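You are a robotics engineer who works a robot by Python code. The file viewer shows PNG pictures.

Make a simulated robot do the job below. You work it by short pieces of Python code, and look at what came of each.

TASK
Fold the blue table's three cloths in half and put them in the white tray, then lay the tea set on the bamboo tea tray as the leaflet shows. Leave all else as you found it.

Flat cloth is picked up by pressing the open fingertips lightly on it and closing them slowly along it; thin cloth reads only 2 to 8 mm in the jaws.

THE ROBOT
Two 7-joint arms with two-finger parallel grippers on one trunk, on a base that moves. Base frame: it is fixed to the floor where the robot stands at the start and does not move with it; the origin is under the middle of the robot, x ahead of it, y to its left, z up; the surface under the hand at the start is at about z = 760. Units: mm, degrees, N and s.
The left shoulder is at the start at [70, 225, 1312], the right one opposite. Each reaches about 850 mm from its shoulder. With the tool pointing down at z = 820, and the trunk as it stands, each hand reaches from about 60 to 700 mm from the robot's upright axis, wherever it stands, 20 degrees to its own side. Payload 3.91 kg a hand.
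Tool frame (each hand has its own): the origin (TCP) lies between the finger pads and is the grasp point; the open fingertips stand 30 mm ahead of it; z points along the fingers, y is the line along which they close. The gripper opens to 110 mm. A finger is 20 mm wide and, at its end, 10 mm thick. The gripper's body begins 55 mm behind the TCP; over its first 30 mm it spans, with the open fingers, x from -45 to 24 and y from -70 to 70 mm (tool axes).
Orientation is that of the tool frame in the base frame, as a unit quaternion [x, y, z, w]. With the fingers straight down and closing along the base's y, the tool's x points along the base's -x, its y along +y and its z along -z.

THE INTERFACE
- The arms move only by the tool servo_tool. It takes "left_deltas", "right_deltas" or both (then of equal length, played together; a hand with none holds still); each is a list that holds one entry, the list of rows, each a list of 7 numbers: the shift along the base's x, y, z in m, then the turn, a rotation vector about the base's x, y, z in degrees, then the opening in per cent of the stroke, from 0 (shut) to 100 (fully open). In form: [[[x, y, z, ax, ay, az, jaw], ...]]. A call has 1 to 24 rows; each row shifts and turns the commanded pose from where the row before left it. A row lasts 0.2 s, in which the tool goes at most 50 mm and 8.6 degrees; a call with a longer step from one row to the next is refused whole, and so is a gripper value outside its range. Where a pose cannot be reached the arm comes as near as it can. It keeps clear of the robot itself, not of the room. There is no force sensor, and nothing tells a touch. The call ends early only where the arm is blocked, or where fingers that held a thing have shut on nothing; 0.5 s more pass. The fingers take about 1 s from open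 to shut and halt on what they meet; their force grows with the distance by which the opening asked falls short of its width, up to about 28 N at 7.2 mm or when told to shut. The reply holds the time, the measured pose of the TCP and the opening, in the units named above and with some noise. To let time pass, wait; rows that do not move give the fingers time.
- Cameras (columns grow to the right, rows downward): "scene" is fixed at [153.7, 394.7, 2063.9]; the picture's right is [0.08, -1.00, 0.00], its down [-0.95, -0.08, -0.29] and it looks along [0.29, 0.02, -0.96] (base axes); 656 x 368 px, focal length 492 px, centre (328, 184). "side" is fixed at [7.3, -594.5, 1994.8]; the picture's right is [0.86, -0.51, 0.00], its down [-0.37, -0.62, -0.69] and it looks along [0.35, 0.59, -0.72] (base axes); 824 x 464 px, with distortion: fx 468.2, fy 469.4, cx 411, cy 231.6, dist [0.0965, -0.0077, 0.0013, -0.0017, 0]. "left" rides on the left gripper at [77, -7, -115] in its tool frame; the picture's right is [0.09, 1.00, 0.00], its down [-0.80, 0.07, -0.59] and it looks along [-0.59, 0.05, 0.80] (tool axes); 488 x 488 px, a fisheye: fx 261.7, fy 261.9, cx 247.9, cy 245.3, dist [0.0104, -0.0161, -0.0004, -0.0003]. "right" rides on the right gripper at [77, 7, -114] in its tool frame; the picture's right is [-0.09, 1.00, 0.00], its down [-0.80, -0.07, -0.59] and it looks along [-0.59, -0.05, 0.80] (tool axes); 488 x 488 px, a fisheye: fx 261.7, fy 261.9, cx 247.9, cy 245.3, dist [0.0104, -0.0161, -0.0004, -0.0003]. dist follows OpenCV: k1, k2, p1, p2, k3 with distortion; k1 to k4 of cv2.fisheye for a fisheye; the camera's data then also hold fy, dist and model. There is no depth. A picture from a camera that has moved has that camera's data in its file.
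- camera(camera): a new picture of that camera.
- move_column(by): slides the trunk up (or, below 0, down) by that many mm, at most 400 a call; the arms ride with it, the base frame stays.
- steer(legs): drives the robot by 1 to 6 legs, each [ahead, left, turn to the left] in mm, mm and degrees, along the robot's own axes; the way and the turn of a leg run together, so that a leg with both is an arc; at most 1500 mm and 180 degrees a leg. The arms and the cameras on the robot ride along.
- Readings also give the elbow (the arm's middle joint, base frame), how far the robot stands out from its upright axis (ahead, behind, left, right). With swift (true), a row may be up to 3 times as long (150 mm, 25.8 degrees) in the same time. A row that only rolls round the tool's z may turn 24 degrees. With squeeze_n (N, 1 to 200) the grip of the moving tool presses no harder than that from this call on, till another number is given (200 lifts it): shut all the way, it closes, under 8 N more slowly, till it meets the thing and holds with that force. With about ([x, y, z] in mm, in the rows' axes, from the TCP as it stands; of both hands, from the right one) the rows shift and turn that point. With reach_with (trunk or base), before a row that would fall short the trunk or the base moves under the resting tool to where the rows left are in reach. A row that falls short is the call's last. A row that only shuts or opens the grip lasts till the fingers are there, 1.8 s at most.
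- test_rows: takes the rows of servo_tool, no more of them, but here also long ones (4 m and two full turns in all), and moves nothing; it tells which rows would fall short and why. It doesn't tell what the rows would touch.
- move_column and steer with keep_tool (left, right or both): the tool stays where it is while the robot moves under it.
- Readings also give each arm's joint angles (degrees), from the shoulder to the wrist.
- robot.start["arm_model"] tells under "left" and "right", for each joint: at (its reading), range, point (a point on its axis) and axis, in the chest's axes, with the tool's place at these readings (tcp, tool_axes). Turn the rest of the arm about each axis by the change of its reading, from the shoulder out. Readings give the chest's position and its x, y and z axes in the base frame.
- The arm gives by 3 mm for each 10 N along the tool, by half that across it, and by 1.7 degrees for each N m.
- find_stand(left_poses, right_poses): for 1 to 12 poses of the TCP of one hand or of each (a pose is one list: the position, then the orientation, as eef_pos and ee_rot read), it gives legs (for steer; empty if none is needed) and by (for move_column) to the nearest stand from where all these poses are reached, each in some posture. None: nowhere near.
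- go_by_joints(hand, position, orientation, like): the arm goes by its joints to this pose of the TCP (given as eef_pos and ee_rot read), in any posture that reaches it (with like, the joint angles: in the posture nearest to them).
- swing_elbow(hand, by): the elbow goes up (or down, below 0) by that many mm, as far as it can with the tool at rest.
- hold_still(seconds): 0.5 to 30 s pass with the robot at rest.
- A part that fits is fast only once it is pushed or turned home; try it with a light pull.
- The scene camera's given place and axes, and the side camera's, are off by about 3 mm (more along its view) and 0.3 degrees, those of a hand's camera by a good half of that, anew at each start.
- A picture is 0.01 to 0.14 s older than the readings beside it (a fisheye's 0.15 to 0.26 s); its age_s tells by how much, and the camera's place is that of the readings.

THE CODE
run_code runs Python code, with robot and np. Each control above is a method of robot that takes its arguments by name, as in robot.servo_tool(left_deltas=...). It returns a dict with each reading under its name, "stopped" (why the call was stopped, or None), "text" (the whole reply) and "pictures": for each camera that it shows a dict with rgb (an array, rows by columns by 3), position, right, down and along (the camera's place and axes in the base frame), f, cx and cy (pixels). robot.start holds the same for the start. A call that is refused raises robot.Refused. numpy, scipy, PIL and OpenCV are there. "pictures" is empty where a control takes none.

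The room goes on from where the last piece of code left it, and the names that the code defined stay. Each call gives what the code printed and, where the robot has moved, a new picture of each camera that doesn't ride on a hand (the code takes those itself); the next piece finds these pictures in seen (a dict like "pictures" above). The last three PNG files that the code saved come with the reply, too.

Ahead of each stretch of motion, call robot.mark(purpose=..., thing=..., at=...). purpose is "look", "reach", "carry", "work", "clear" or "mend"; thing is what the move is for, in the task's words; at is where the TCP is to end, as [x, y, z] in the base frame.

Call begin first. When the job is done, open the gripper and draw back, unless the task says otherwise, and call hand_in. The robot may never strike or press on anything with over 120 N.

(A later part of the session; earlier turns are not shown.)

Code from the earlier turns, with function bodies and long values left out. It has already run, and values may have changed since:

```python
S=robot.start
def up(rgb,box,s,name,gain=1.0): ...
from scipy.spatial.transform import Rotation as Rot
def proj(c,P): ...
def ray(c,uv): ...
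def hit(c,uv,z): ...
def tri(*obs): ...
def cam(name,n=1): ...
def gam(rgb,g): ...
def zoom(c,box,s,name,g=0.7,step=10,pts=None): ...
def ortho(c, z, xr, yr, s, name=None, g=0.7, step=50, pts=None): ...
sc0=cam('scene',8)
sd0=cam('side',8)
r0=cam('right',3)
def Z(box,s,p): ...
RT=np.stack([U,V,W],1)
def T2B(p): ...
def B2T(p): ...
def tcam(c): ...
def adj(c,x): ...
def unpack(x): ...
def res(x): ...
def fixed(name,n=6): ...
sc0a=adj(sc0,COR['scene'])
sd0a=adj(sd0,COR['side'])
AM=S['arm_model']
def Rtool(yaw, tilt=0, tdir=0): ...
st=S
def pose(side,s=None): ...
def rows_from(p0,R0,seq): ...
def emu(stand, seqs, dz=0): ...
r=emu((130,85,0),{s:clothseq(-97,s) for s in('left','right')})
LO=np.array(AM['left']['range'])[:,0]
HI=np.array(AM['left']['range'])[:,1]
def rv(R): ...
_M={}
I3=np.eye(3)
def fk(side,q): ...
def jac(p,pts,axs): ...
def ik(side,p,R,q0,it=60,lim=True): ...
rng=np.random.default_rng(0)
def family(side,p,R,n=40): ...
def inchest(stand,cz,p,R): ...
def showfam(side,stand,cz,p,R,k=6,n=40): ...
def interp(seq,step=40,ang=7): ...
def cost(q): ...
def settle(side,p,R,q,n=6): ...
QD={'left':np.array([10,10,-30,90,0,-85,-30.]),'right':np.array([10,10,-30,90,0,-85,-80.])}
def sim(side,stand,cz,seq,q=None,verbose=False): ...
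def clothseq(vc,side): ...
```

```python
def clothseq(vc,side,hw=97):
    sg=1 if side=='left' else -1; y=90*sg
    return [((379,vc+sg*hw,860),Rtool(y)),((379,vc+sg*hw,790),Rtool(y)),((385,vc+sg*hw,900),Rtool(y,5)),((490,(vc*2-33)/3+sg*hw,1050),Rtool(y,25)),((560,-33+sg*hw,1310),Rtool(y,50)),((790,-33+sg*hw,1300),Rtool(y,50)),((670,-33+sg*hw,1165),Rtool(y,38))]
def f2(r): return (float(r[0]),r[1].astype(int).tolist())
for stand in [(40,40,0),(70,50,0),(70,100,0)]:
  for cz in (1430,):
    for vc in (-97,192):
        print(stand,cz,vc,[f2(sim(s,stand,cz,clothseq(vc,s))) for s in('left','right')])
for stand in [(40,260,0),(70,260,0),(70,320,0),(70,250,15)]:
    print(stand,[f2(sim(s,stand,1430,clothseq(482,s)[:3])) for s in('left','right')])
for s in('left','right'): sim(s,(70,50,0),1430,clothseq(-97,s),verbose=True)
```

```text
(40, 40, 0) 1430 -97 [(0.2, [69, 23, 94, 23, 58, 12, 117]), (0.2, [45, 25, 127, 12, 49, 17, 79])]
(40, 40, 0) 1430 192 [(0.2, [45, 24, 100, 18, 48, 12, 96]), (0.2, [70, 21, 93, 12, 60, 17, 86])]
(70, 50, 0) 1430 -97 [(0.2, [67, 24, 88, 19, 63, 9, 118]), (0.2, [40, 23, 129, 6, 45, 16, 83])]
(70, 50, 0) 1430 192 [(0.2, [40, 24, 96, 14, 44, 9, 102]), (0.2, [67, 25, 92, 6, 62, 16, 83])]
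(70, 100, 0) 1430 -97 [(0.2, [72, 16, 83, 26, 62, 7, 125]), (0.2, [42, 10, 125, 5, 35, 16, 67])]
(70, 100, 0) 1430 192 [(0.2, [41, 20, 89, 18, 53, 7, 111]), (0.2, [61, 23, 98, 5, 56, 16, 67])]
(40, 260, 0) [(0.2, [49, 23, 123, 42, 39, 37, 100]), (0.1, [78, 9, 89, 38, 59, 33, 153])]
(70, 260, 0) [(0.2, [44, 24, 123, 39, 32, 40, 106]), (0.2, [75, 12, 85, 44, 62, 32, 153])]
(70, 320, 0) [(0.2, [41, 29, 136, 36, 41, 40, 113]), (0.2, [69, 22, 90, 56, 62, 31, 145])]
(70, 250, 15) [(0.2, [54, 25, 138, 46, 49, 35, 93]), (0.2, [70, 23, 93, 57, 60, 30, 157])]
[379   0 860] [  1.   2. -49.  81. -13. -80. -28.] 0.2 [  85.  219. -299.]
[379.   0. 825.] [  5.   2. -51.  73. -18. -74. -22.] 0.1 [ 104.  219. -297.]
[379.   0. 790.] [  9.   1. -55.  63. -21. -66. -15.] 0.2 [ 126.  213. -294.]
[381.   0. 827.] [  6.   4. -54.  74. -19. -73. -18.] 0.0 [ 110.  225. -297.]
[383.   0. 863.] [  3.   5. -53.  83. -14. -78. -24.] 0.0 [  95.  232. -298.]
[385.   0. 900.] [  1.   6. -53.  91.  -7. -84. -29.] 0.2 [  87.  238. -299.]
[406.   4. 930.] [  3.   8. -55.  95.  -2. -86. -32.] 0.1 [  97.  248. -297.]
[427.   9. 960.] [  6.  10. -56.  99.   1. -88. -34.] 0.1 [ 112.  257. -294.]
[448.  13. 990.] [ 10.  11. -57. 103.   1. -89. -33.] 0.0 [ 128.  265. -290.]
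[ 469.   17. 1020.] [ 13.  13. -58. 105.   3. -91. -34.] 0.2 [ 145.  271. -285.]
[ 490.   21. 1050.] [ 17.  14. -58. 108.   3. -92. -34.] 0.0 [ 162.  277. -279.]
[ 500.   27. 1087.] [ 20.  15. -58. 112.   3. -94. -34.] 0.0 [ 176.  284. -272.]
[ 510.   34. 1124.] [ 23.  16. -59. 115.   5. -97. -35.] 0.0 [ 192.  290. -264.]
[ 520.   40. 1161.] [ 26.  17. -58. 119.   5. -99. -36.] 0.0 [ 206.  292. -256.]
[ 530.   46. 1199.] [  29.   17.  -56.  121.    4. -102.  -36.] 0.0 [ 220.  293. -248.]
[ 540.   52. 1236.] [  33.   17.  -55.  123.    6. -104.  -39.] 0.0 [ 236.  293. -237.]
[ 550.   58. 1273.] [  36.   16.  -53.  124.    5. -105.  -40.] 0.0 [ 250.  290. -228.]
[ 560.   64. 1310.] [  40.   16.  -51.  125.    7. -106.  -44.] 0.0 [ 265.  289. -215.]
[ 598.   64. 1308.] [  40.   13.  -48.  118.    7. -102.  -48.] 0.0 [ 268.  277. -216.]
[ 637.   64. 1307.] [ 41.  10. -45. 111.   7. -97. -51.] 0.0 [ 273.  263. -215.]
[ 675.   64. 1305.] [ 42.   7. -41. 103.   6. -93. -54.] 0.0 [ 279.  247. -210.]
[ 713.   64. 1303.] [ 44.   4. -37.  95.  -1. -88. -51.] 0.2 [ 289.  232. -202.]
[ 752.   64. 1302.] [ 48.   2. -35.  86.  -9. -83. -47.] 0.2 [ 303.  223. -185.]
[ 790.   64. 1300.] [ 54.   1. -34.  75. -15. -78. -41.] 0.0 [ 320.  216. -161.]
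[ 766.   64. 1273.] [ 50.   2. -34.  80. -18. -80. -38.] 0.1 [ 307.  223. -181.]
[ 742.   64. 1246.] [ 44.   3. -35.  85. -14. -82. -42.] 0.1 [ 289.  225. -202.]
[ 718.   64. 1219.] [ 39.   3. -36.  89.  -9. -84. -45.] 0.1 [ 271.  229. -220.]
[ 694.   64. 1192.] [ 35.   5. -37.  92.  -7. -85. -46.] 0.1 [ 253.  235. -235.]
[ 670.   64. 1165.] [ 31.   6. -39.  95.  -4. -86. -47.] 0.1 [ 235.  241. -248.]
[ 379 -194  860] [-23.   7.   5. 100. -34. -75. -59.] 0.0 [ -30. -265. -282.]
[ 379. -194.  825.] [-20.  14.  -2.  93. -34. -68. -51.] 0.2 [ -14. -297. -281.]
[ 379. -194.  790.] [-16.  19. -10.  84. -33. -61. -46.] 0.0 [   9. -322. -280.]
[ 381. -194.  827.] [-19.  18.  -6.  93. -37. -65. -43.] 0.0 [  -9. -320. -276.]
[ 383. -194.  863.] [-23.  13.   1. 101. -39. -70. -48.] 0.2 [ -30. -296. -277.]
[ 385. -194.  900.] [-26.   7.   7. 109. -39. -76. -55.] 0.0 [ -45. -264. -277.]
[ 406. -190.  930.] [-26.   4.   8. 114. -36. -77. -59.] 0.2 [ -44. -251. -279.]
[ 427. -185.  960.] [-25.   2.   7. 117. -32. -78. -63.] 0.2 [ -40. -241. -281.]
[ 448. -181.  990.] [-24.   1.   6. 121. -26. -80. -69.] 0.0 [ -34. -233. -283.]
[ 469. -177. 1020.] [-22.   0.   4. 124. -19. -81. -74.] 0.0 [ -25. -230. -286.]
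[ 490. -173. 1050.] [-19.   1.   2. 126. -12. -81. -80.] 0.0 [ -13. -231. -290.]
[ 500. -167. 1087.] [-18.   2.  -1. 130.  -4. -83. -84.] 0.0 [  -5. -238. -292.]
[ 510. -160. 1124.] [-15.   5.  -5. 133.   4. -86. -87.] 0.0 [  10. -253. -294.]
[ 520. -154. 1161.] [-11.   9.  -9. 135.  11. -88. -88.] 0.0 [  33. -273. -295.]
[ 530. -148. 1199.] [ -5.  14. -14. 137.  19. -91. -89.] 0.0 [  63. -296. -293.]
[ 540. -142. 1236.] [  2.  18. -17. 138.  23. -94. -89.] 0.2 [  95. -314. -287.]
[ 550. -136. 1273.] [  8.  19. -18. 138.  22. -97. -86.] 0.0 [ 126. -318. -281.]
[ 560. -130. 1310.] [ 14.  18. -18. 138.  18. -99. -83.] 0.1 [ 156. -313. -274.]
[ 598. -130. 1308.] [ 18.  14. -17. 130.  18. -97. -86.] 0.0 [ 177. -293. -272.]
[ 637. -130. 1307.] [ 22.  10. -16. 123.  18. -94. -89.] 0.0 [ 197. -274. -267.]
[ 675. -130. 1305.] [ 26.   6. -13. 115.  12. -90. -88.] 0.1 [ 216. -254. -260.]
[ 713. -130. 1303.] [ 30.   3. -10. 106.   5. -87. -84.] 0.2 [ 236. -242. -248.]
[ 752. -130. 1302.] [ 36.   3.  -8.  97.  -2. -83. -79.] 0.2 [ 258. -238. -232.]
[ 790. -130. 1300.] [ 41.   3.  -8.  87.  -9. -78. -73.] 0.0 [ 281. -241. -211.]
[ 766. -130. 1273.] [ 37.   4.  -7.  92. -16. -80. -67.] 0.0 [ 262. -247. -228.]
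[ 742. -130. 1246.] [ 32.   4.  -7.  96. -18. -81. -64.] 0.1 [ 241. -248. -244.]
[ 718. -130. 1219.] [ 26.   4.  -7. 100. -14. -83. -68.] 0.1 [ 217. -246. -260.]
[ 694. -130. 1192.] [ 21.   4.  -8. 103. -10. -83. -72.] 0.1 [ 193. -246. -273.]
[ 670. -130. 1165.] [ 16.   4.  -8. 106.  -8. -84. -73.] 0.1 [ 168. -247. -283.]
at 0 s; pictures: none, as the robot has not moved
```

```python
from scipy.interpolate import PchipInterpolator
def upd(r):
    global st
    st={**st,**{k:v for k,v in r.items() if k not in('pictures',)}}
    if r.get('stopped'): print('STOPPED',r['stopped'],'\n',r['text'])
    return r
def tpose(side):
    p,R=pose(side); return B2T(p),RT.T@R
def stand():
    x,y,h=st['robot x, y, heading']; p=B2T([x,y,0]); return (p[0],p[1],h-18)
def report():
    for s in('left','right'):
        p,R=tpose(s); print(s,p.round(1),'z',R[:,2].round(3),'x',R[:,0].round(3),'open',st[s+'_opening'],'q',st[s+'_joint angles'],'elbow',B2T(st[s+'_elbow']).round())
    print('stand',np.round(stand(),1),'chest',B2T(st['chest position']).round(1),'t',st['t'])
def mark(purpose,thing,at): robot.mark(purpose=purpose,thing=thing,at=[float(v) for v in T2B(at).round(1)])
def drive(u,v,h=0,**kw):
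    u0,v0,h0=stand(); d=h-h0; a=np.radians(-(h0+d/2)); D=np.array([u-u0,v-v0])
    L=np.array([[np.cos(a),-np.sin(a)],[np.sin(a),np.cos(a)]])@D/np.sinc(d/360)
    return upd(robot.steer(legs=[[float(L[0]),float(L[1]),float(d)]],**kw))
JAW={'left':100.,'right':100.}
def pct(mm): return float(np.clip(mm/110*100,0,100))
def plan(wps,v=45,w=8,ease=True,nmin=1):
    # wps: side -> list of (p,R,jaw mm or None) in table axes; v mm per row, w deg per row
    data={};seg=None
    for s,l in wps.items():
        p0,R0=tpose(s); P=[p0];Rs=[R0];J=[JAW[s]]
        for p,R,j in l:
            P.append(np.array(p,float));Rs.append(Rs[-1] if R is None else R);J.append(J[-1] if j is None else pct(j))
        P=np.array(P); Rm=Rs[len(Rs)//2]; Wv=np.array([rv(R@Rm.T) for R in Rs])
        d=np.maximum(np.linalg.norm(np.diff(P,axis=0),axis=1)/np.array(v),np.degrees(np.linalg.norm(np.diff(Wv,axis=0),axis=1))/w)
        seg=d if seg is None else np.maximum(seg,d); data[s]=(P,Wv,Rm,np.array(J))
    t=np.r_[0,np.cumsum(np.maximum(seg,.05))]; n=max(nmin,int(np.ceil(t[-1]+(1 if ease else 0))))
    while True:
        wt=np.ones(n)
        if ease and n>2: wt[0]=wt[-1]=.5
        ts=np.cumsum(wt)/wt.sum()*t[-1]; out={};ok=True;seqs={}
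        for s,(P,Wv,Rm,J) in data.items():
            ps=PchipInterpolator(t,P)(ts); ws=PchipInterpolator(t,Wv)(ts); js=np.interp(ts,t,J)
            seqs[s]=[(p,Rot.from_rotvec(x).as_matrix()@Rm,j) for p,x,j in zip(ps,ws,js)]
            rows=rows_from(*pose(s),[(T2B(p),RT@R,j) for p,R,j in seqs[s]]); a=np.array(rows)
            if np.linalg.norm(a[:,:3],axis=1).max()>.0495 or np.linalg.norm(a[:,3:6],axis=1).max()>8.5: ok=False
            out[s]=rows
        if ok: return out,seqs
        n+=1
def test(rows):
    n=len(next(iter(rows.values())))
    if n>24:
        k=int(np.ceil(n/24)); r2={}
        for s,rr in rows.items():
            r2[s]=[]
            for i in range(0,n,k):
                a=np.array(rr[i:i+k]); R=Rot.identity()
                for x in a: R=Rot.from_rotvec(x[3:6],degrees=True)*R
                r2[s].append([float(z) for z in list(a[:,:3].sum(0))+list(R.as_rotvec(degrees=True))+[a[-1,6]]])
        rows=r2
    return robot.test_rows(**{s+'_deltas':[r] for s,r in rows.items()})['text']
def play(rows,**kw):
    n=len(next(iter(rows.values())))
    for i in range(0,n,24):
        r=upd(robot.servo_tool(**{s+'_deltas':[x[i:i+24]] for s,x in rows.items()},**kw))
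        for s,x in rows.items(): JAW[s]=x[i:i+24][-1][6]
        if r.get('stopped') or 'short' in r['text']: print(r['text']); return False
    return True
def go(wps,v=45,w=8,ease=True,nmin=1,dry=False,**kw):
    rows,seqs=plan(wps,v,w,ease,nmin); tx=test(rows); n=len(next(iter(rows.values())))
    if dry or 'would fall short' in tx: print(n,'rows;',tx); return False
    return play(rows,**kw)
mark('reach','tan cloth',(379,289,880))
upd(robot.move_column(by=118))
r=drive(50,50,0); print(r['text']); report()
```

```text
t: 3.9
left_eef_pos: [197.8, 524.2, 1047.7]
left_ee_rot: [-0.153, 0.988, -0.002, -0.001]
left_opening: 109.9
left_joint angles: [-49.6, 81.4, 27.7, 122.4, -73.8, -16.5, 114.6]
left_elbow: [-73.0, 578.0, 1393.0]
right_eef_pos: [379.4, 209.9, 1079.9]
right_ee_rot: [-0.152, 0.988, -0.002, -0.001]
right_opening: 109.9
right_joint angles: [7.4, -3.9, -42.2, 107.1, 5.0, -115.3, 37.9]
right_elbow: [209.0, -82.0, 1136.0]
trunk travel left (down, up): [-925.0, 15.0]
robot x, y, heading: [30.7, 64.8, 17.7]
stands out: [430.0, 260.0, 600.0, 280.0]
chest position: [35.5, 68.5, 1429.8]
chest axes: [[0.9534, 0.3017, -0.0026], [-0.3017, 0.9534, -0.0032], [0.0015, 0.0038, 1.0]]
left [ 350.1  437.4 1047.7] z [-0.003 -0.004 -1.   ] x [-1.     0.007  0.003] open 109.9 q [-49.6, 81.4, 27.7, 122.4, -73.8, -16.5, 114.6] elbow [ 109.  572. 1393.]
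right [ 425.7   82.4 1079.9] z [-0.003 -0.004 -1.   ] x [-1.     0.009  0.003] open 109.9 q [7.4, -3.9, -42.2, 107.1, 5.0, -115.3, 37.9] elbow [ 173. -143. 1136.]
stand [49.2 52.1 -0.3] chest [  54.9   54.2 1429.8] t 3.9
at 4 s; pictures: scene, side
```

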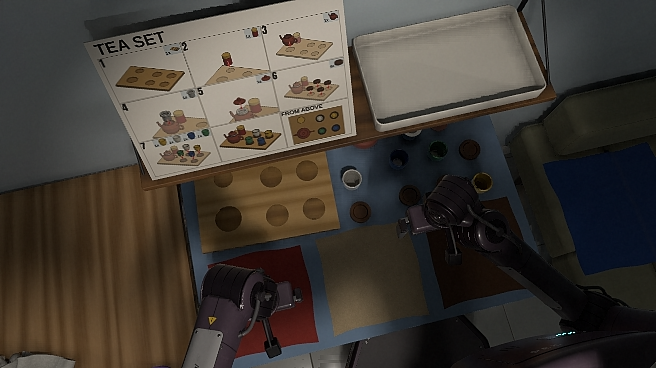

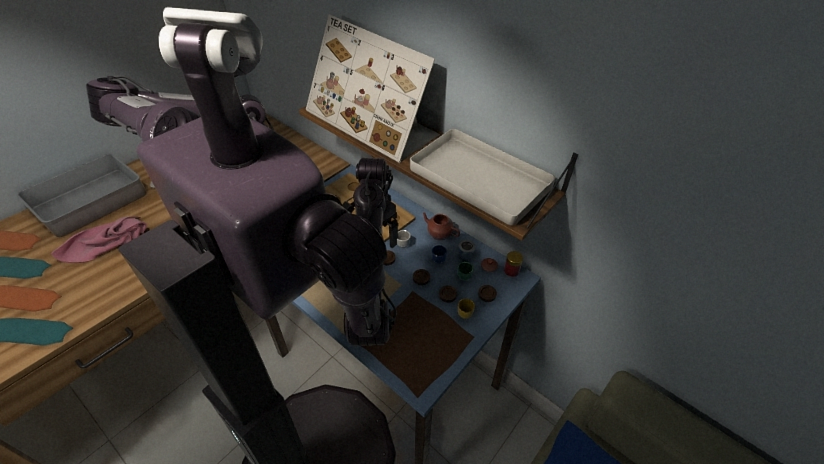

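```python
sc1=fixed('scene');sd1=fixed('side');l1=cam('left',3);r1=cam('right',3)
ortho(tcam(l1),762,(200,660),(30,660),2.2,'a.png')
ortho(tcam(r1),762,(200,760),(-270,380),2.2,'b.png')
zoom(r1,(0,0,488,488),2,'c.png',step=20)
p,R=clothseq(192,'left')[0]
q=sim('left',stand(),1430,[(p,R)])[2][0]; print(q.round())
print(go({'right':[((379,95,870),Rtool(-90),50)]},dry=True))
print(go({'left':[((379,289,870),Rtool(90),50)]},dry=True))
```

```text
[-19.   6.   4.  97. -33. -77. -59.]
13 rows; right hand would fall short: row 3, 4, 5, 6, 7, 8, 9, 10, 11, 12 (row 3: the arm would meet the robot's body; short by 17.0 mm and 7.0 degrees; another posture of the arm reaches the last pose; with reach_with the robot looks for a place from which the rows are in reach)
False
13 rows; left hand would fall short: row 7, 8, 9, 10, 11, 12, 13 (row 7: joint 1, 2 at its end (1 is at the shoulder); short by 21.0 mm and 7.0 degrees; another posture of the arm reaches the last pose; with reach_with the robot looks for a place from which the rows are in reach)
False
at 4 s; pictures: scene, side, a.png, b.png, c.png
```

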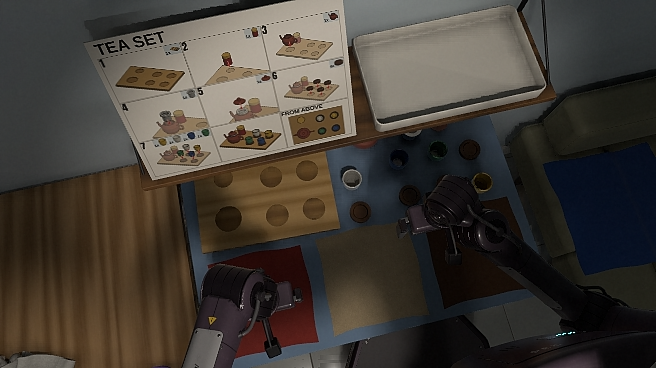

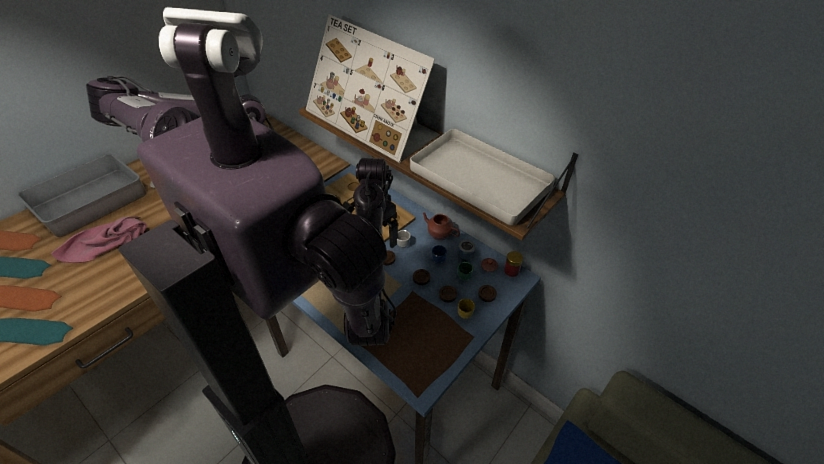

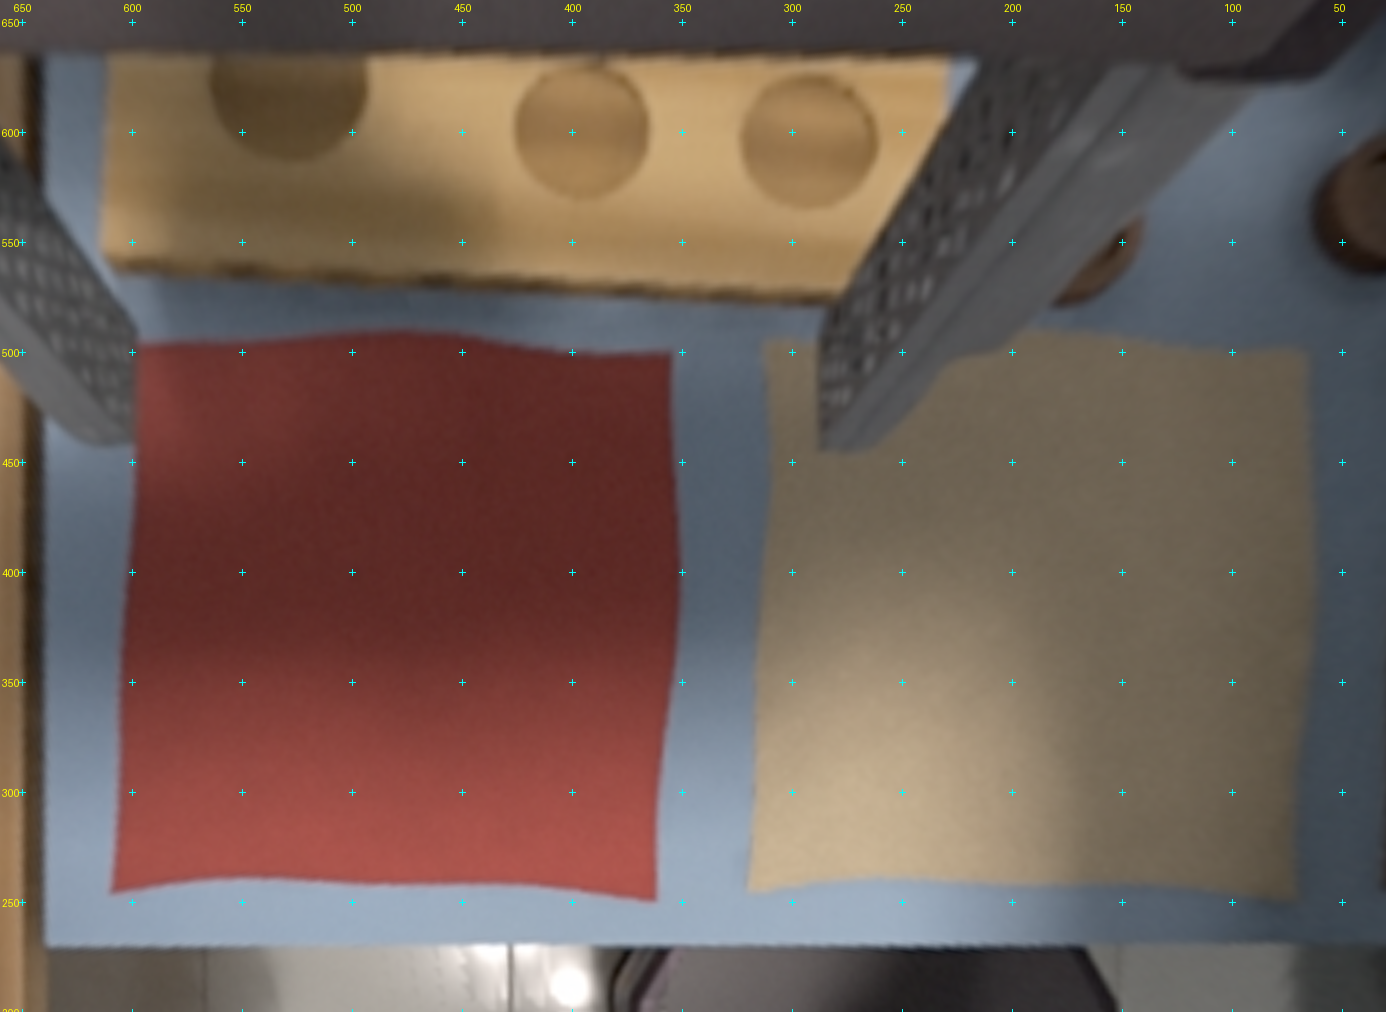

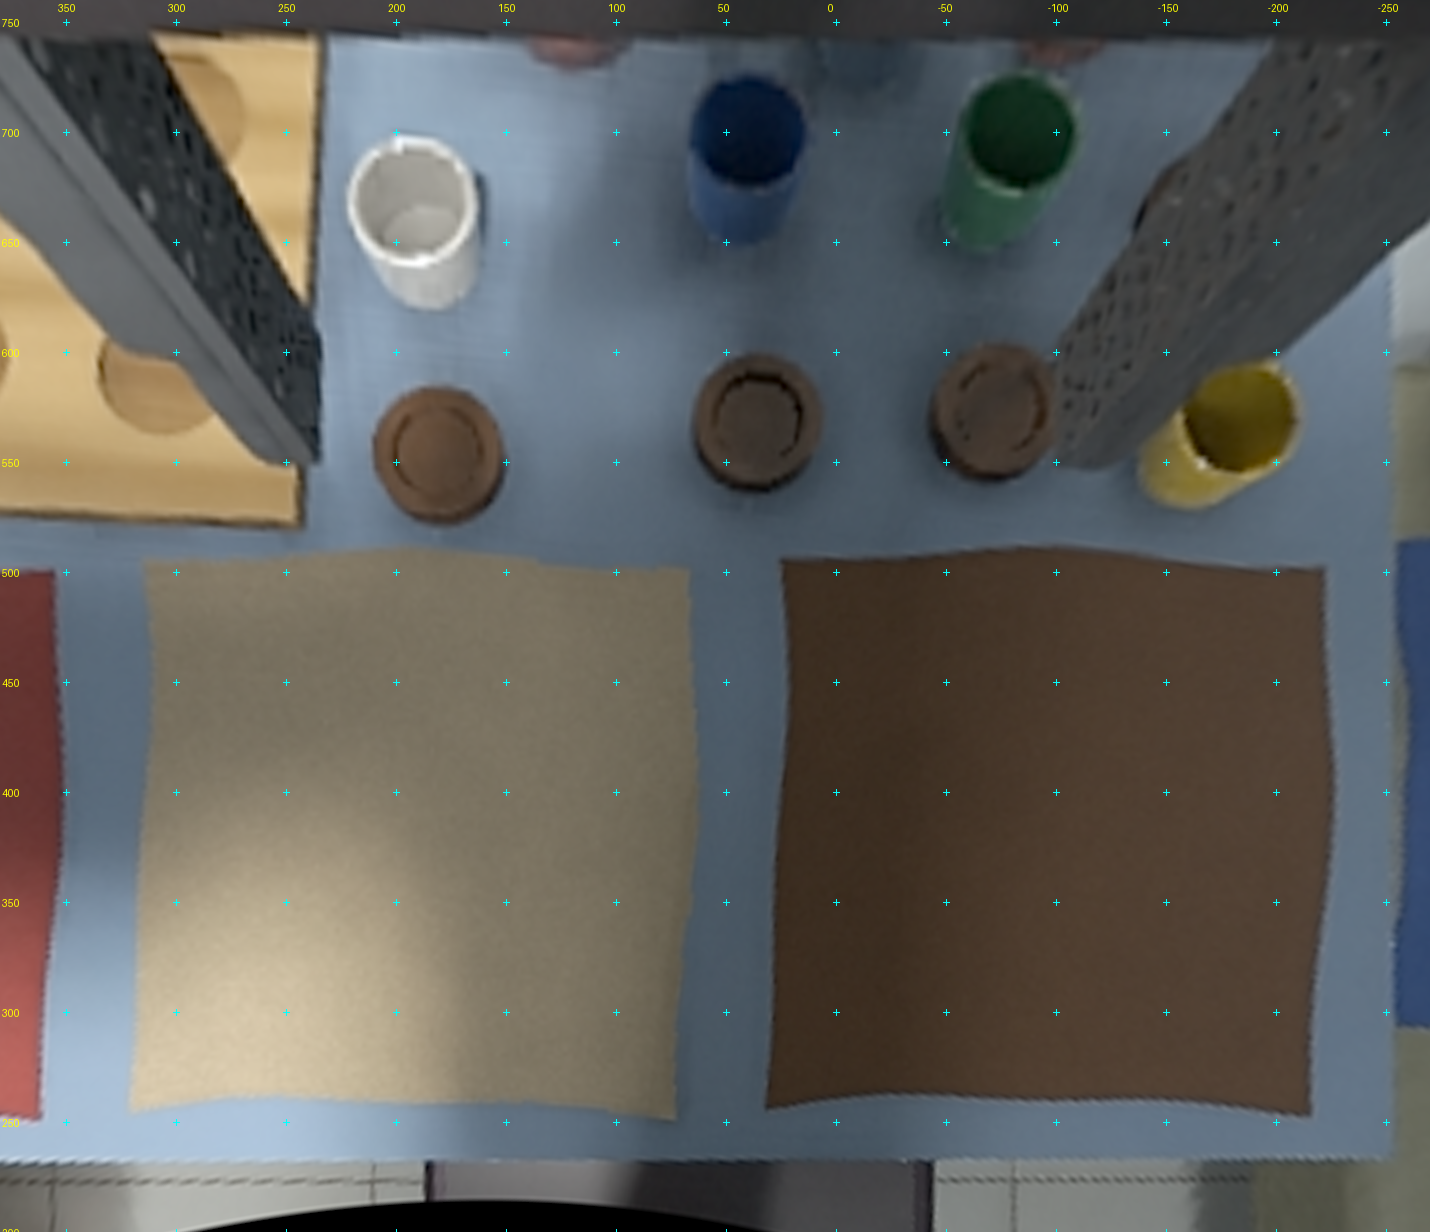

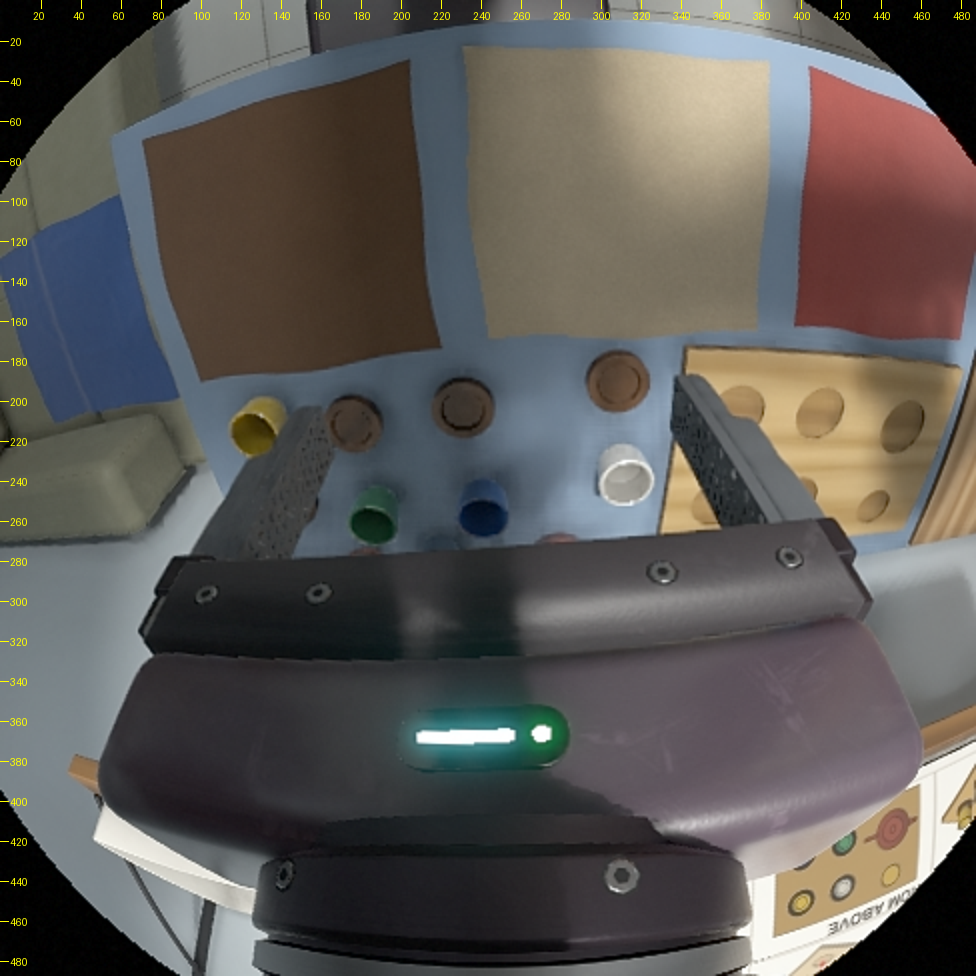

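```python
def chest_pose(p,R):
    C=np.array(st['chest axes']).T; c=np.array(st['chest position'])
    return C.T@(T2B(p)-c), C.T@RT@R
def simplain(side,seq,q=None,verbose=True):
    q=np.array(st[side+'_joint angles']) if q is None else q
    for p,R in seq:
        q,e=ik(side,*chest_pose(p,R),q)
        if verbose: print(np.round(p),q.round(0),round(e,1),fk(side,q)[2][3].round())
    return q
for s,v,y in(('right',92,-90),('left',288,90)):
    rows,seqs=plan({s:[((379,v,870),Rtool(y),50)]})
    simplain(s,[(p,R) for p,R,j in seqs[s]]); print()
    showfam(s,stand(),1430,(379,v,870),Rtool(y),k=14,n=80)
```

```text
[ 424.   83. 1071.] [   7.   -4.  -42.  106.    4. -114.   35.] 0.0 [ 118. -192. -294.]
[ 420.   84. 1054.] [   5.   -4.  -41.  105.    1. -111.   29.] 0.0 [ 109. -194. -296.]
[ 416.   84. 1036.] [   3.   -4.  -41.  103.   -2. -108.   24.] 0.0 [ 100. -195. -297.]
[ 412.   85. 1019.] [   2.   -3.  -41.  102.   -4. -106.   19.] 0.0 [  93. -197. -298.]
[ 408.   86. 1001.] [   1.   -3.  -40.  100.   -7. -103.   13.] 0.0 [  88. -199. -299.]
[404.  87. 984.] [   0.   -2.  -40.   98.  -10. -100.    9.] 0.0 [  84. -201. -299.]
[400.  88. 966.] [ -0.  -2. -40.  96. -13. -97.   4.] 0.0 [  82. -204. -300.]
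[397.  88. 949.] [ -0.  -1. -40.  94. -16. -95.  -0.] 0.0 [  81. -207. -300.]
[393.  89. 931.] [ -0.  -1. -40.  91. -19. -92.  -4.] 0.0 [  83. -210. -300.]
[389.  90. 914.] [  1.   0. -41.  89. -22. -89.  -8.] 0.0 [  86. -214. -300.]
[385.  91. 896.] [  2.   1. -42.  86. -25. -86. -12.] 0.0 [  91. -218. -300.]
[381.  92. 879.] [  3.   2. -44.  82. -28. -83. -15.] 0.0 [  99. -222. -299.]
[379.  92. 870.] [  4.   2. -45.  81. -29. -81. -17.] 0.0 [ 103. -224. -299.]

right (379, 92, 870) 33
     [  -7.  -23.  -33.   72.   67.  -65. -122.] elbow [  52. -100. -272.] margin 0.0
     [  -7.  -23.  -33.   72.   66.  -65. -121.] elbow [  52. -100. -272.] margin 0.0
     [  -4.  -14.  -42.   75.   57.  -74. -104.] elbow [  61. -143. -288.] margin 9.0
     [ -3.  -8. -46.  78.  44. -79. -88.] elbow [  65. -170. -295.] margin 15.0
     [ -3.  -5. -47.  80.  34. -80. -77.] elbow [  68. -185. -298.] margin 18.0
     [  60.    1. -115.   74.  -59.  -22.   74.] elbow [ 324. -212. -155.] margin 24.0
     [  60.    1. -114.   74.  -59.  -23.   73.] elbow [ 323. -214. -157.] margin 24.0
     [  3.   2. -45.  81. -24. -81. -22.] elbow [  98. -223. -299.] margin 25.0
     [  56.    3. -108.   74.  -61.  -27.   69.] elbow [ 313. -223. -173.] margin 23.0
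     [ 18.   4. -54.  74. -62. -71.  23.] elbow [ 169. -234. -283.] margin 22.0
     [ 49.   5. -98.  73. -65. -35.  62.] elbow [ 292. -234. -199.] margin 19.0
     [ 46.   6. -93.  72. -66. -39.  59.] elbow [ 283. -237. -209.] margin 18.0
     [ 26.   6. -65.  72. -68. -61.  37.] elbow [ 209. -240. -265.] margin 16.0
     [ 40.   7. -84.  72. -68. -46.  53.] elbow [ 260. -242. -230.] margin 16.0
[ 351.  431. 1040.] [-50.  85.  24. 122. -69. -15. 112.] 0.0 [ 67. 522. -22.]
[ 354.  419. 1025.] [-52.  94.  19. 121. -60. -14. 109.] 0.1 [101. 521.   4.]
[ 356.  406. 1011.] [-57. 103.  18. 121. -51. -13. 106.] 0.0 [140. 513.  26.]
[359. 394. 996.] [-64. 110.  19. 120. -45. -13. 103.] 0.1 [173. 502.  33.]
[361. 381. 981.] [-66. 121.  15. 119. -36. -12. 101.] 0.1 [218. 478.  48.]
[363. 369. 966.] [-66. 147.  -1. 119. -11.  -8. 110.] 4.5 [304. 386.  86.]
[366. 356. 951.] [-66. 147.  -1. 119. -11.  -8. 102.] 21.2 [304. 386.  86.]
[368. 344. 937.] [-66. 147.   0. 119. -10.  -8.  95.] 38.0 [305. 385.  86.]
[371. 332. 922.] [-66. 147.   1. 120. -10.  -8.  88.] 55.0 [305. 385.  86.]
[373. 319. 907.] [-66. 147.   1. 120. -10.  -7.  81.] 72.2 [305. 385.  86.]
[375. 307. 892.] [-66. 147.  11. 120. -25.  -8.  79.] 96.1 [306. 382.  87.]
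[378. 294. 877.] [-66. 147.  10. 120. -23.  -8.  71.] 111.3 [306. 382.  87.]
[379. 288. 870.] [-66. 147.  10. 120. -21.  -8.  66.] 119.0 [306. 382.  87.]

left (379, 288, 870) 45
     [ -10.  -23.   12.   95.   64.  -68. -169.] elbow [  41.  110. -277.] margin 0.0
     [ -11.  -21.   10.   95.   63.  -69. -166.] elbow [  35.  118. -279.] margin 2.0
     [ -13.  -17.    6.   96.   59.  -73. -157.] elbow [  22.  138. -284.] margin 6.0
     [-19.   6.   5.  99. -38. -78. -55.] elbow [ -11.  257. -287.] margin 29.0
     [-17.  10.   4.  98. -49. -76. -42.] elbow [  -2.  274. -287.] margin 33.0
     [-14.  18.  -2.  95. -62. -71. -23.] elbow [  20.  315. -281.] margin 22.0
     [ -9.  27. -12.  94. -66. -63.  -8.] elbow [  44.  356. -267.] margin 18.0
     [ -4.  35. -22.  94. -67. -57.   1.] elbow [  66.  387. -251.] margin 17.0
     [  80.   38. -144.  100.  -31.  -16.   57.] elbow [305. 396. -57.] margin 3.0
     [  71.   45. -130.   99.  -38.  -20.   49.] elbow [274. 424. -83.] margin 17.0
     [  9.  46. -45.  95. -62. -45.  16.] elbow [ 117.  430. -210.] margin 22.0
     [ 16.  50. -55.  96. -60. -41.  20.] elbow [ 137.  440. -194.] margin 24.0
     [ 18.  50. -57.  96. -60. -41.  21.] elbow [ 140.  442. -191.] margin 24.0
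     [ 32.  53. -76.  97. -55. -35.  28.] elbow [ 175.  450. -162.] margin 29.0
at 4 s; pictures: none, as the robot has not moved
```

```python
def swivel(side,p,R,q,n=14,step=6):
    q,e=ik(side,p,R,q); out=[q]
    for sg in(1,-1):
        qq=q;prev=None
        for i in range(n):
            pp,RR,pts,axs=fk(side,qq); nv=np.linalg.svd(jac(pp,pts,axs))[2][-1]
            if prev is None: nv=nv*np.sign(nv[4])*sg
            else: nv=nv*np.sign(nv@prev)
            prev=nv; q2,e=ik(side,p,R,qq+step*nv)
            if e>.5 or np.any(q2<=LO) or np.any(q2>=HI): break
            qq=q2; out=out+[qq] if sg>0 else [qq]+out
    return out
def runq(side,sd,cz,seq,q):
    qs=[];es=[]
    for p,R in interp(seq,25,5):
        q,e=ik(side,*inchest(sd,cz,p,R),q); qs.append(q);es.append(e)
    return max(es),np.array(qs)
def summ(e,qs): return 'err %.0f min %s max %s q2min(q1<25) %.0f'%(e,qs.min(0).round().astype(int),qs.max(0).round().astype(int),np.r_[qs[qs[:,0]<25,1],99].min())
for s in('right','left'):
    seq=clothseq(190,s)
    for q in swivel(s,*inchest(stand(),1430,*seq[0]),QD[s],n=8,step=12):
        print(s,q.round(),summ(*runq(s,stand(),1430,seq,q)))
```

```text
right [ 13.   4. -51.  74. -50. -74.   9.] err 0 min [   6  -21  -62   58  -68 -103  -50] max [ 52  14  12 131 -37 -60  11] q2min(q1<25) -21
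right [ 10.   3. -48.  76. -44. -76.  -0.] err 0 min [   5  -17  -59   59  -57 -101  -53] max [ 50  12   9 132 -33 -62   2] q2min(q1<25) -17
right [  7.   3. -47.  77. -36. -78.  -9.] err 0 min [   5  -12  -56   60  -47 -100  -57] max [ 49  12   5 133 -28 -64  -6] q2min(q1<25) -12
right [  5.   2. -46.  78. -28. -79. -17.] err 0 min [  5  -7 -53  61 -36 -99 -61] max [ 47  14   1 133 -22 -66 -15] q2min(q1<25) -7
right [  3.   2. -46.  79. -20. -80. -25.] err 0 min [  3  -3 -50  62 -25 -98 -66] max [ 46  16  -2 134 -16 -67 -23] q2min(q1<25) -3
right [  2.   1. -46.  80. -11. -80. -34.] err 0 min [  2  -2 -50  63 -14 -98 -71] max [ 45  17  -6 134  -9 -68 -32] q2min(q1<25) -2
right [  0.   0. -46.  80.  -3. -80. -42.] err 0 min [  0  -3 -51  63  -3 -98 -80] max [ 45  19  -8 134   1 -68 -40] q2min(q1<25) -3
right [ -1.  -1. -46.  80.   6. -80. -50.] err 0 min [ -1  -5 -52  63   5 -98 -88] max [ 44  22  -8 134  11 -68 -48] q2min(q1<25) -5
right [ -1.  -2. -46.  80.  14. -80. -58.] err 0 min [ -1  -7 -54  63  12 -98 -97] max [ 44  24  -7 134  22 -68 -57] q2min(q1<25) -7
right [ -2.  -4. -46.  79.  23. -79. -67.] err 0 min [  -2   -9  -56   62   18  -99 -107] max [ 45  26  -6 133  33 -67 -66] q2min(q1<25) -9
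right [ -3.  -6. -46.  78.  31. -79. -75.] err 0 min [  -3  -12  -58   61   24 -100 -118] max [ 46  29  -4 133  45 -65 -74] q2min(q1<25) -12
right [ -3.  -8. -45.  77.  39. -77. -83.] err 0 min [  -4  -14  -61   60   30 -102 -131] max [ 47  32  -2 132  59 -64 -81] q2min(q1<25) -14
right [ -4. -11. -44.  75.  46. -75. -92.] err 0 min [  -5  -17  -66   59   35 -104 -148] max [ 49  36   3 131  75 -61 -88] q2min(q1<25) -17
right [  -5.  -14.  -41.   74.   53.  -73. -101.] err 0 min [  -6  -20  -74   58   39 -108 -155] max [ 50  40   6 129  84 -59 -95] q2min(q1<25) -20
right [  -6.  -18.  -38.   72.   58.  -69. -109.] err 0 min [  -7  -22  -74   57   42 -108 -155] max [ 50  40   6 129  84 -56 -97] q2min(q1<25) -22
right [  -7.  -22.  -33.   71.   62.  -65. -117.] err 0 min [  -8  -23  -74   57   43 -108 -155] max [ 50  40   6 129  84 -56 -97] q2min(q1<25) -23
left [ -3.  36. -26.  93. -63. -55.   1.] err 0 min [  -6    6 -110   61  -84  -68  -13] max [116  44 -20 121 -45 -19  99] q2min(q1<25) 31
left [ -6.  32. -19.  93. -63. -59.  -5.] err 0 min [ -10  -18  -49   62  -84 -114  -18] max [ 72  34  -2 121 -44 -52  18] q2min(q1<25) -17
left [-10.  27. -13.  93. -62. -63. -12.] err 0 min [ -13  -18  -49   62  -84 -114  -24] max [ 72  30  -2 121 -42 -54  18] q2min(q1<25) -17
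left [-12.  22.  -7.  94. -60. -67. -20.] err 0 min [ -16  -12  -45   64  -71 -111  -29] max [ 68  26  -3 123 -41 -57   7] q2min(q1<25) -11
left [-14.  17.  -3.  94. -56. -70. -28.] err 0 min [ -18   -7  -41   65  -61 -109  -35] max [ 65  23   0 124 -38 -59  -3] q2min(q1<25) -6
left [-16.  14.  -0.  95. -50. -73. -37.] err 0 min [ -19   -3  -39   66  -54 -107  -41] max [ 63  20   3 125 -35 -60 -12] q2min(q1<25) -0
left [-18.  10.   2.  96. -44. -75. -46.] err 0 min [ -21    1  -37   67  -47 -106  -47] max [ 61  17   5 126 -30 -62 -19] q2min(q1<25) 4
left [-19.   8.   3.  97. -37. -76. -54.] err 0 min [ -22    2  -35   68  -39 -105  -55] max [ 59  14   5 126 -24 -64 -27] q2min(q1<25) 6
left [-20.   5.   4.  98. -29. -77. -63.] err 0 min [ -23    1  -38   69  -31 -105  -63] max [ 58  15   5 126 -18 -65 -32] q2min(q1<25) 4
left [-21.   3.   4.  99. -21. -78. -72.] err 0 min [ -24    0  -42   69  -22 -104  -72] max [ 57  17   5 127 -10 -66 -36] q2min(q1<25) 2
left [-21.   1.   3.  99. -12. -78. -80.] err 0 min [ -25   -2  -45   70  -13 -104  -80] max [ 56  19   4 127  -1 -67 -40] q2min(q1<25) 1
left [-21.  -0.   3.  99.  -4. -78. -88.] err 0 min [ -25   -3  -48   70   -5 -104  -89] max [ 55  22   3 127   9 -67 -44] q2min(q1<25) -1
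left [-21.  -2.   2.  99.   4. -78. -97.] err 0 min [ -25   -4  -52   70    3 -104  -97] max [ 54  24   4 127  18 -67 -48] q2min(q1<25) -3
left [ -21.   -4.    2.   99.   13.  -78. -105.] err 0 min [ -24   -6  -56   69   10 -105 -106] max [ 53  25   5 126  29 -67 -53] q2min(q1<25) -6
left [ -20.   -5.    2.   98.   21.  -78. -114.] err 0 min [ -24   -9  -60   69   16 -105 -115] max [ 53  27   7 126  39 -66 -57] q2min(q1<25) -9
left [ -19.   -7.    2.   98.   29.  -77. -122.] err 0 min [ -23  -12  -64   68   22 -106 -124] max [ 53  28  10 125  50 -65 -61] q2min(q1<25) -12
left [ -18.  -10.    2.   97.   37.  -76. -131.] err 0 min [ -21  -15  -69   67   27 -107 -133] max [ 56  29  12 124  62 -64 -66] q2min(q1<25) -15
at 4 s; pictures: none, as the robot has not moved
```

```python
for wp in ([((440,60,980),Rtool(-135),None),((379,92,870),Rtool(-90),50)],
           [((440,30,980),Rtool(-135),None),((379,92,870),Rtool(-90),50),((379,92,790),Rtool(-90),50)],
           [((430,80,950),Rtool(-135),None),((400,92,880),Rtool(-100),50),((379,92,830),Rtool(-90),50),((379,92,790),Rtool(-90),50)],
           [((379,-192,870),Rtool(-90),50)]):
    rows,seqs=plan({'right':wp}); print(test(rows)); simplain('right',[(p,R) for p,R,j in seqs['right']])
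```

```text
right hand would fall short: row 2, 3, 4, 5, 6, 7, 8, 9, 11 (row 2: the arm would meet the robot's body; short by 9.0 mm and 4.0 degrees; another posture of the arm reaches the last pose; with reach_with the robot looks for a place from which the rows are in reach)
[ 429.   78. 1072.] [   7.   -4.  -41.  106.    4. -114.   34.] 0.0 [ 120. -192. -294.]
[ 434.   72. 1056.] [   6.   -4.  -39.  104.    1. -111.   27.] 0.0 [ 113. -193. -295.]
[ 437.   67. 1040.] [   4.   -4.  -37.  103.   -2. -109.   20.] 0.0 [ 107. -194. -296.]
[ 439.   63. 1023.] [   3.   -4.  -35.  101.   -5. -106.   14.] 0.0 [ 101. -194. -297.]
[ 440.   61. 1006.] [   3.   -4.  -34.   99.   -8. -103.    8.] 0.0 [  97. -195. -297.]
[440.  60. 989.] [   2.   -4.  -33.   97.  -11. -101.    3.] 0.0 [  95. -196. -298.]
[439.  60. 972.] [  2.  -4. -33.  94. -14. -98.  -2.] 0.0 [  94. -197. -298.]
[435.  62. 954.] [  2.  -3. -33.  92. -17. -95.  -6.] 0.0 [  93. -200. -298.]
[427.  66. 936.] [  2.  -2. -34.  90. -20. -92. -10.] 0.0 [  92. -205. -299.]
[416.  72. 917.] [  2.  -1. -36.  88. -23. -89. -13.] 0.0 [  93. -210. -299.]
[402.  79. 899.] [  2.   0. -39.  85. -25. -86. -15.] 0.0 [  94. -216. -299.]
[387.  87. 880.] [  3.   2. -43.  82. -27. -83. -17.] 0.0 [  98. -222. -299.]
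[379.  92. 870.] [  4.   2. -45.  81. -27. -81. -18.] 0.0 [ 101. -224. -299.]
right hand would fall short: row 2, 3, 4, 5, 6, 7, 8, 9, 10, 11, 12, 13 (row 2: the arm would meet the robot's body; short by 8.0 mm and 3.0 degrees; another posture of the arm reaches the last pose; with reach_with the robot looks for a place from which the rows are in reach)
[ 428.   75. 1073.] [   7.   -4.  -41.  106.    4. -114.   34.] 0.0 [ 119. -194. -294.]
[ 433.   63. 1061.] [   5.   -3.  -38.  106.    1. -112.   28.] 0.0 [ 110. -197. -296.]
[ 436.   52. 1047.] [   4.   -3.  -36.  105.   -1. -110.   21.] 0.0 [ 102. -200. -297.]
[ 438.   44. 1034.] [   2.   -3.  -34.  105.   -3. -108.   15.] 0.0 [  96. -202. -298.]
[ 439.   37. 1020.] [   1.   -3.  -32.  104.   -6. -106.   10.] 0.0 [  90. -203. -299.]
[ 440.   33. 1007.] [   0.   -2.  -31.  102.   -8. -104.    5.] 0.0 [  86. -204. -299.]
[440.  31. 993.] [  -0.   -2.  -29.  101.  -11. -102.    0.] 0.0 [  83. -205. -300.]
[440.  30. 978.] [ -1.  -2. -29.  99. -13. -99.  -4.] 0.0 [  81. -206. -300.]
[436.  34. 965.] [ -1.  -2. -29.  97. -16. -97.  -8.] 0.0 [  80. -208. -300.]
[428.  43. 952.] [ -1.  -1. -31.  95. -19. -95. -12.] 0.0 [  79. -210. -300.]
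[416.  54. 940.] [ -1.  -1. -33.  94. -22. -93. -15.] 0.0 [  79. -212. -300.]
[404.  67. 926.] [ -1.  -0. -36.  92. -24. -91. -17.] 0.0 [  80. -215. -300.]
[392.  79. 911.] [  0.   1. -39.  89. -26. -88. -19.] 0.0 [  84. -218. -300.]
[383.  88. 894.] [  2.   1. -42.  86. -27. -85. -19.] 0.0 [  91. -221. -300.]
[379.  92. 874.] [  3.   2. -45.  82. -26. -82. -20.] 0.0 [  98. -223. -299.]
[379.  92. 847.] [  5.   2. -47.  76. -25. -77. -19.] 0.0 [ 109. -224. -298.]
[379.  92. 810.] [  8.   2. -51.  67. -22. -70. -19.] 0.0 [ 123. -220. -295.]
[379.  92. 790.] [ 10.   1. -52.  62. -20. -66. -20.] 0.0 [ 130. -214. -294.]
right hand would fall short: row 3, 5, 6, 7, 8, 9, 10, 11, 12 (row 3: the arm would meet the robot's body; short by 17.0 mm and 6.0 degrees; another posture of the arm reaches the last pose; with reach_with the robot looks for a place from which the rows are in reach)
[ 427.   82. 1068.] [   7.   -4.  -42.  105.    4. -113.   35.] 0.0 [ 119. -192. -294.]
[ 428.   81. 1046.] [   5.   -4.  -40.  103.    1. -110.   29.] 0.0 [ 111. -193. -296.]
[ 429.   81. 1025.] [   4.   -4.  -39.  101.   -1. -106.   23.] 0.0 [ 105. -194. -297.]
[ 430.   80. 1005.] [   3.   -4.  -38.   98.   -4. -103.   18.] 0.0 [ 100. -195. -297.]
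[430.  80. 985.] [   3.   -4.  -38.   96.   -7. -100.   13.] 0.0 [  98. -195. -297.]
[430.  80. 967.] [  3.  -4. -37.  93. -10. -97.   9.] 0.0 [  97. -196. -298.]
[430.  80. 950.] [  3.  -3. -37.  90. -13. -95.   4.] 0.0 [  98. -198. -298.]
[428.  81. 936.] [  3.  -3. -37.  88. -16. -92.   0.] 0.0 [ 100. -199. -298.]
[424.  84. 924.] [  3.  -3. -37.  86. -19. -90.  -3.] 0.0 [ 101. -201. -298.]
[417.  88. 913.] [  4.  -2. -38.  84. -21. -88.  -6.] 0.0 [ 102. -204. -298.]
[409.  91. 899.] [  4.  -1. -40.  83. -24. -86.  -9.] 0.0 [ 104. -208. -298.]
[400.  92. 881.] [  5.  -0. -42.  80. -26. -83. -12.] 0.0 [ 107. -213. -298.]
[384.  92. 849.] [  6.   2. -47.  75. -27. -77. -15.] 0.0 [ 114. -223. -297.]
[379.  92. 810.] [  9.   2. -52.  67. -25. -69. -16.] 0.0 [ 128. -222. -294.]
[379.  92. 790.] [ 11.   1. -54.  62. -23. -66. -16.] 0.0 [ 136. -216. -293.]
right hand would fall short: row 3, 4, 5, 6, 7, 8, 9, 10, 11, 12, 13 (row 3: the arm would meet the robot's body; short by 29.0 mm and 8.0 degrees; another posture of the arm reaches the last pose; with reach_with the robot looks for a place from which the rows are in reach)
[ 424.   71. 1071.] [   6.   -3.  -41.  107.    4. -114.   34.] 0.0 [ 113. -198. -296.]
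[ 420.   48. 1054.] [   2.   -1.  -37.  109.    1. -112.   25.] 0.0 [  94. -209. -299.]
[ 416.   25. 1036.] [  -2.    1.  -34.  111.   -2. -109.   17.] 0.0 [  74. -219. -301.]
[ 412.    2. 1019.] [  -6.    2.  -30.  112.   -5. -106.    8.] 0.0 [  56. -226. -301.]
[ 408.  -21. 1001.] [  -9.    2.  -25.  112.   -8. -103.   -0.] 0.0 [  38. -231. -299.]
[404. -43. 984.] [ -12.    3.  -21.  112.  -11. -100.   -9.] 0.0 [  23. -234. -298.]
[400. -66. 966.] [-15.   3. -16. 111. -15. -97. -18.] 0.0 [  10. -235. -295.]
[397. -89. 949.] [-17.   2. -12. 110. -19. -94. -26.] 0.0 [  -1. -236. -293.]
[ 393. -112.  931.] [-18.   2.  -7. 109. -23. -90. -34.] 0.0 [  -8. -236. -291.]
[ 389. -135.  914.] [-19.   2.  -3. 107. -27. -87. -41.] 0.0 [ -12. -239. -290.]
[ 385. -158.  896.] [-19.   3.   1. 104. -32. -84. -48.] 0.0 [ -13. -244. -290.]
[ 381. -181.  879.] [-19.   5.   4. 101. -36. -80. -54.] 0.0 [ -12. -253. -289.]
[ 379. -192.  870.] [-19.   6.   5.  99. -38. -78. -56.] 0.0 [ -11. -260. -289.]
at 4 s; pictures: scene, side
```

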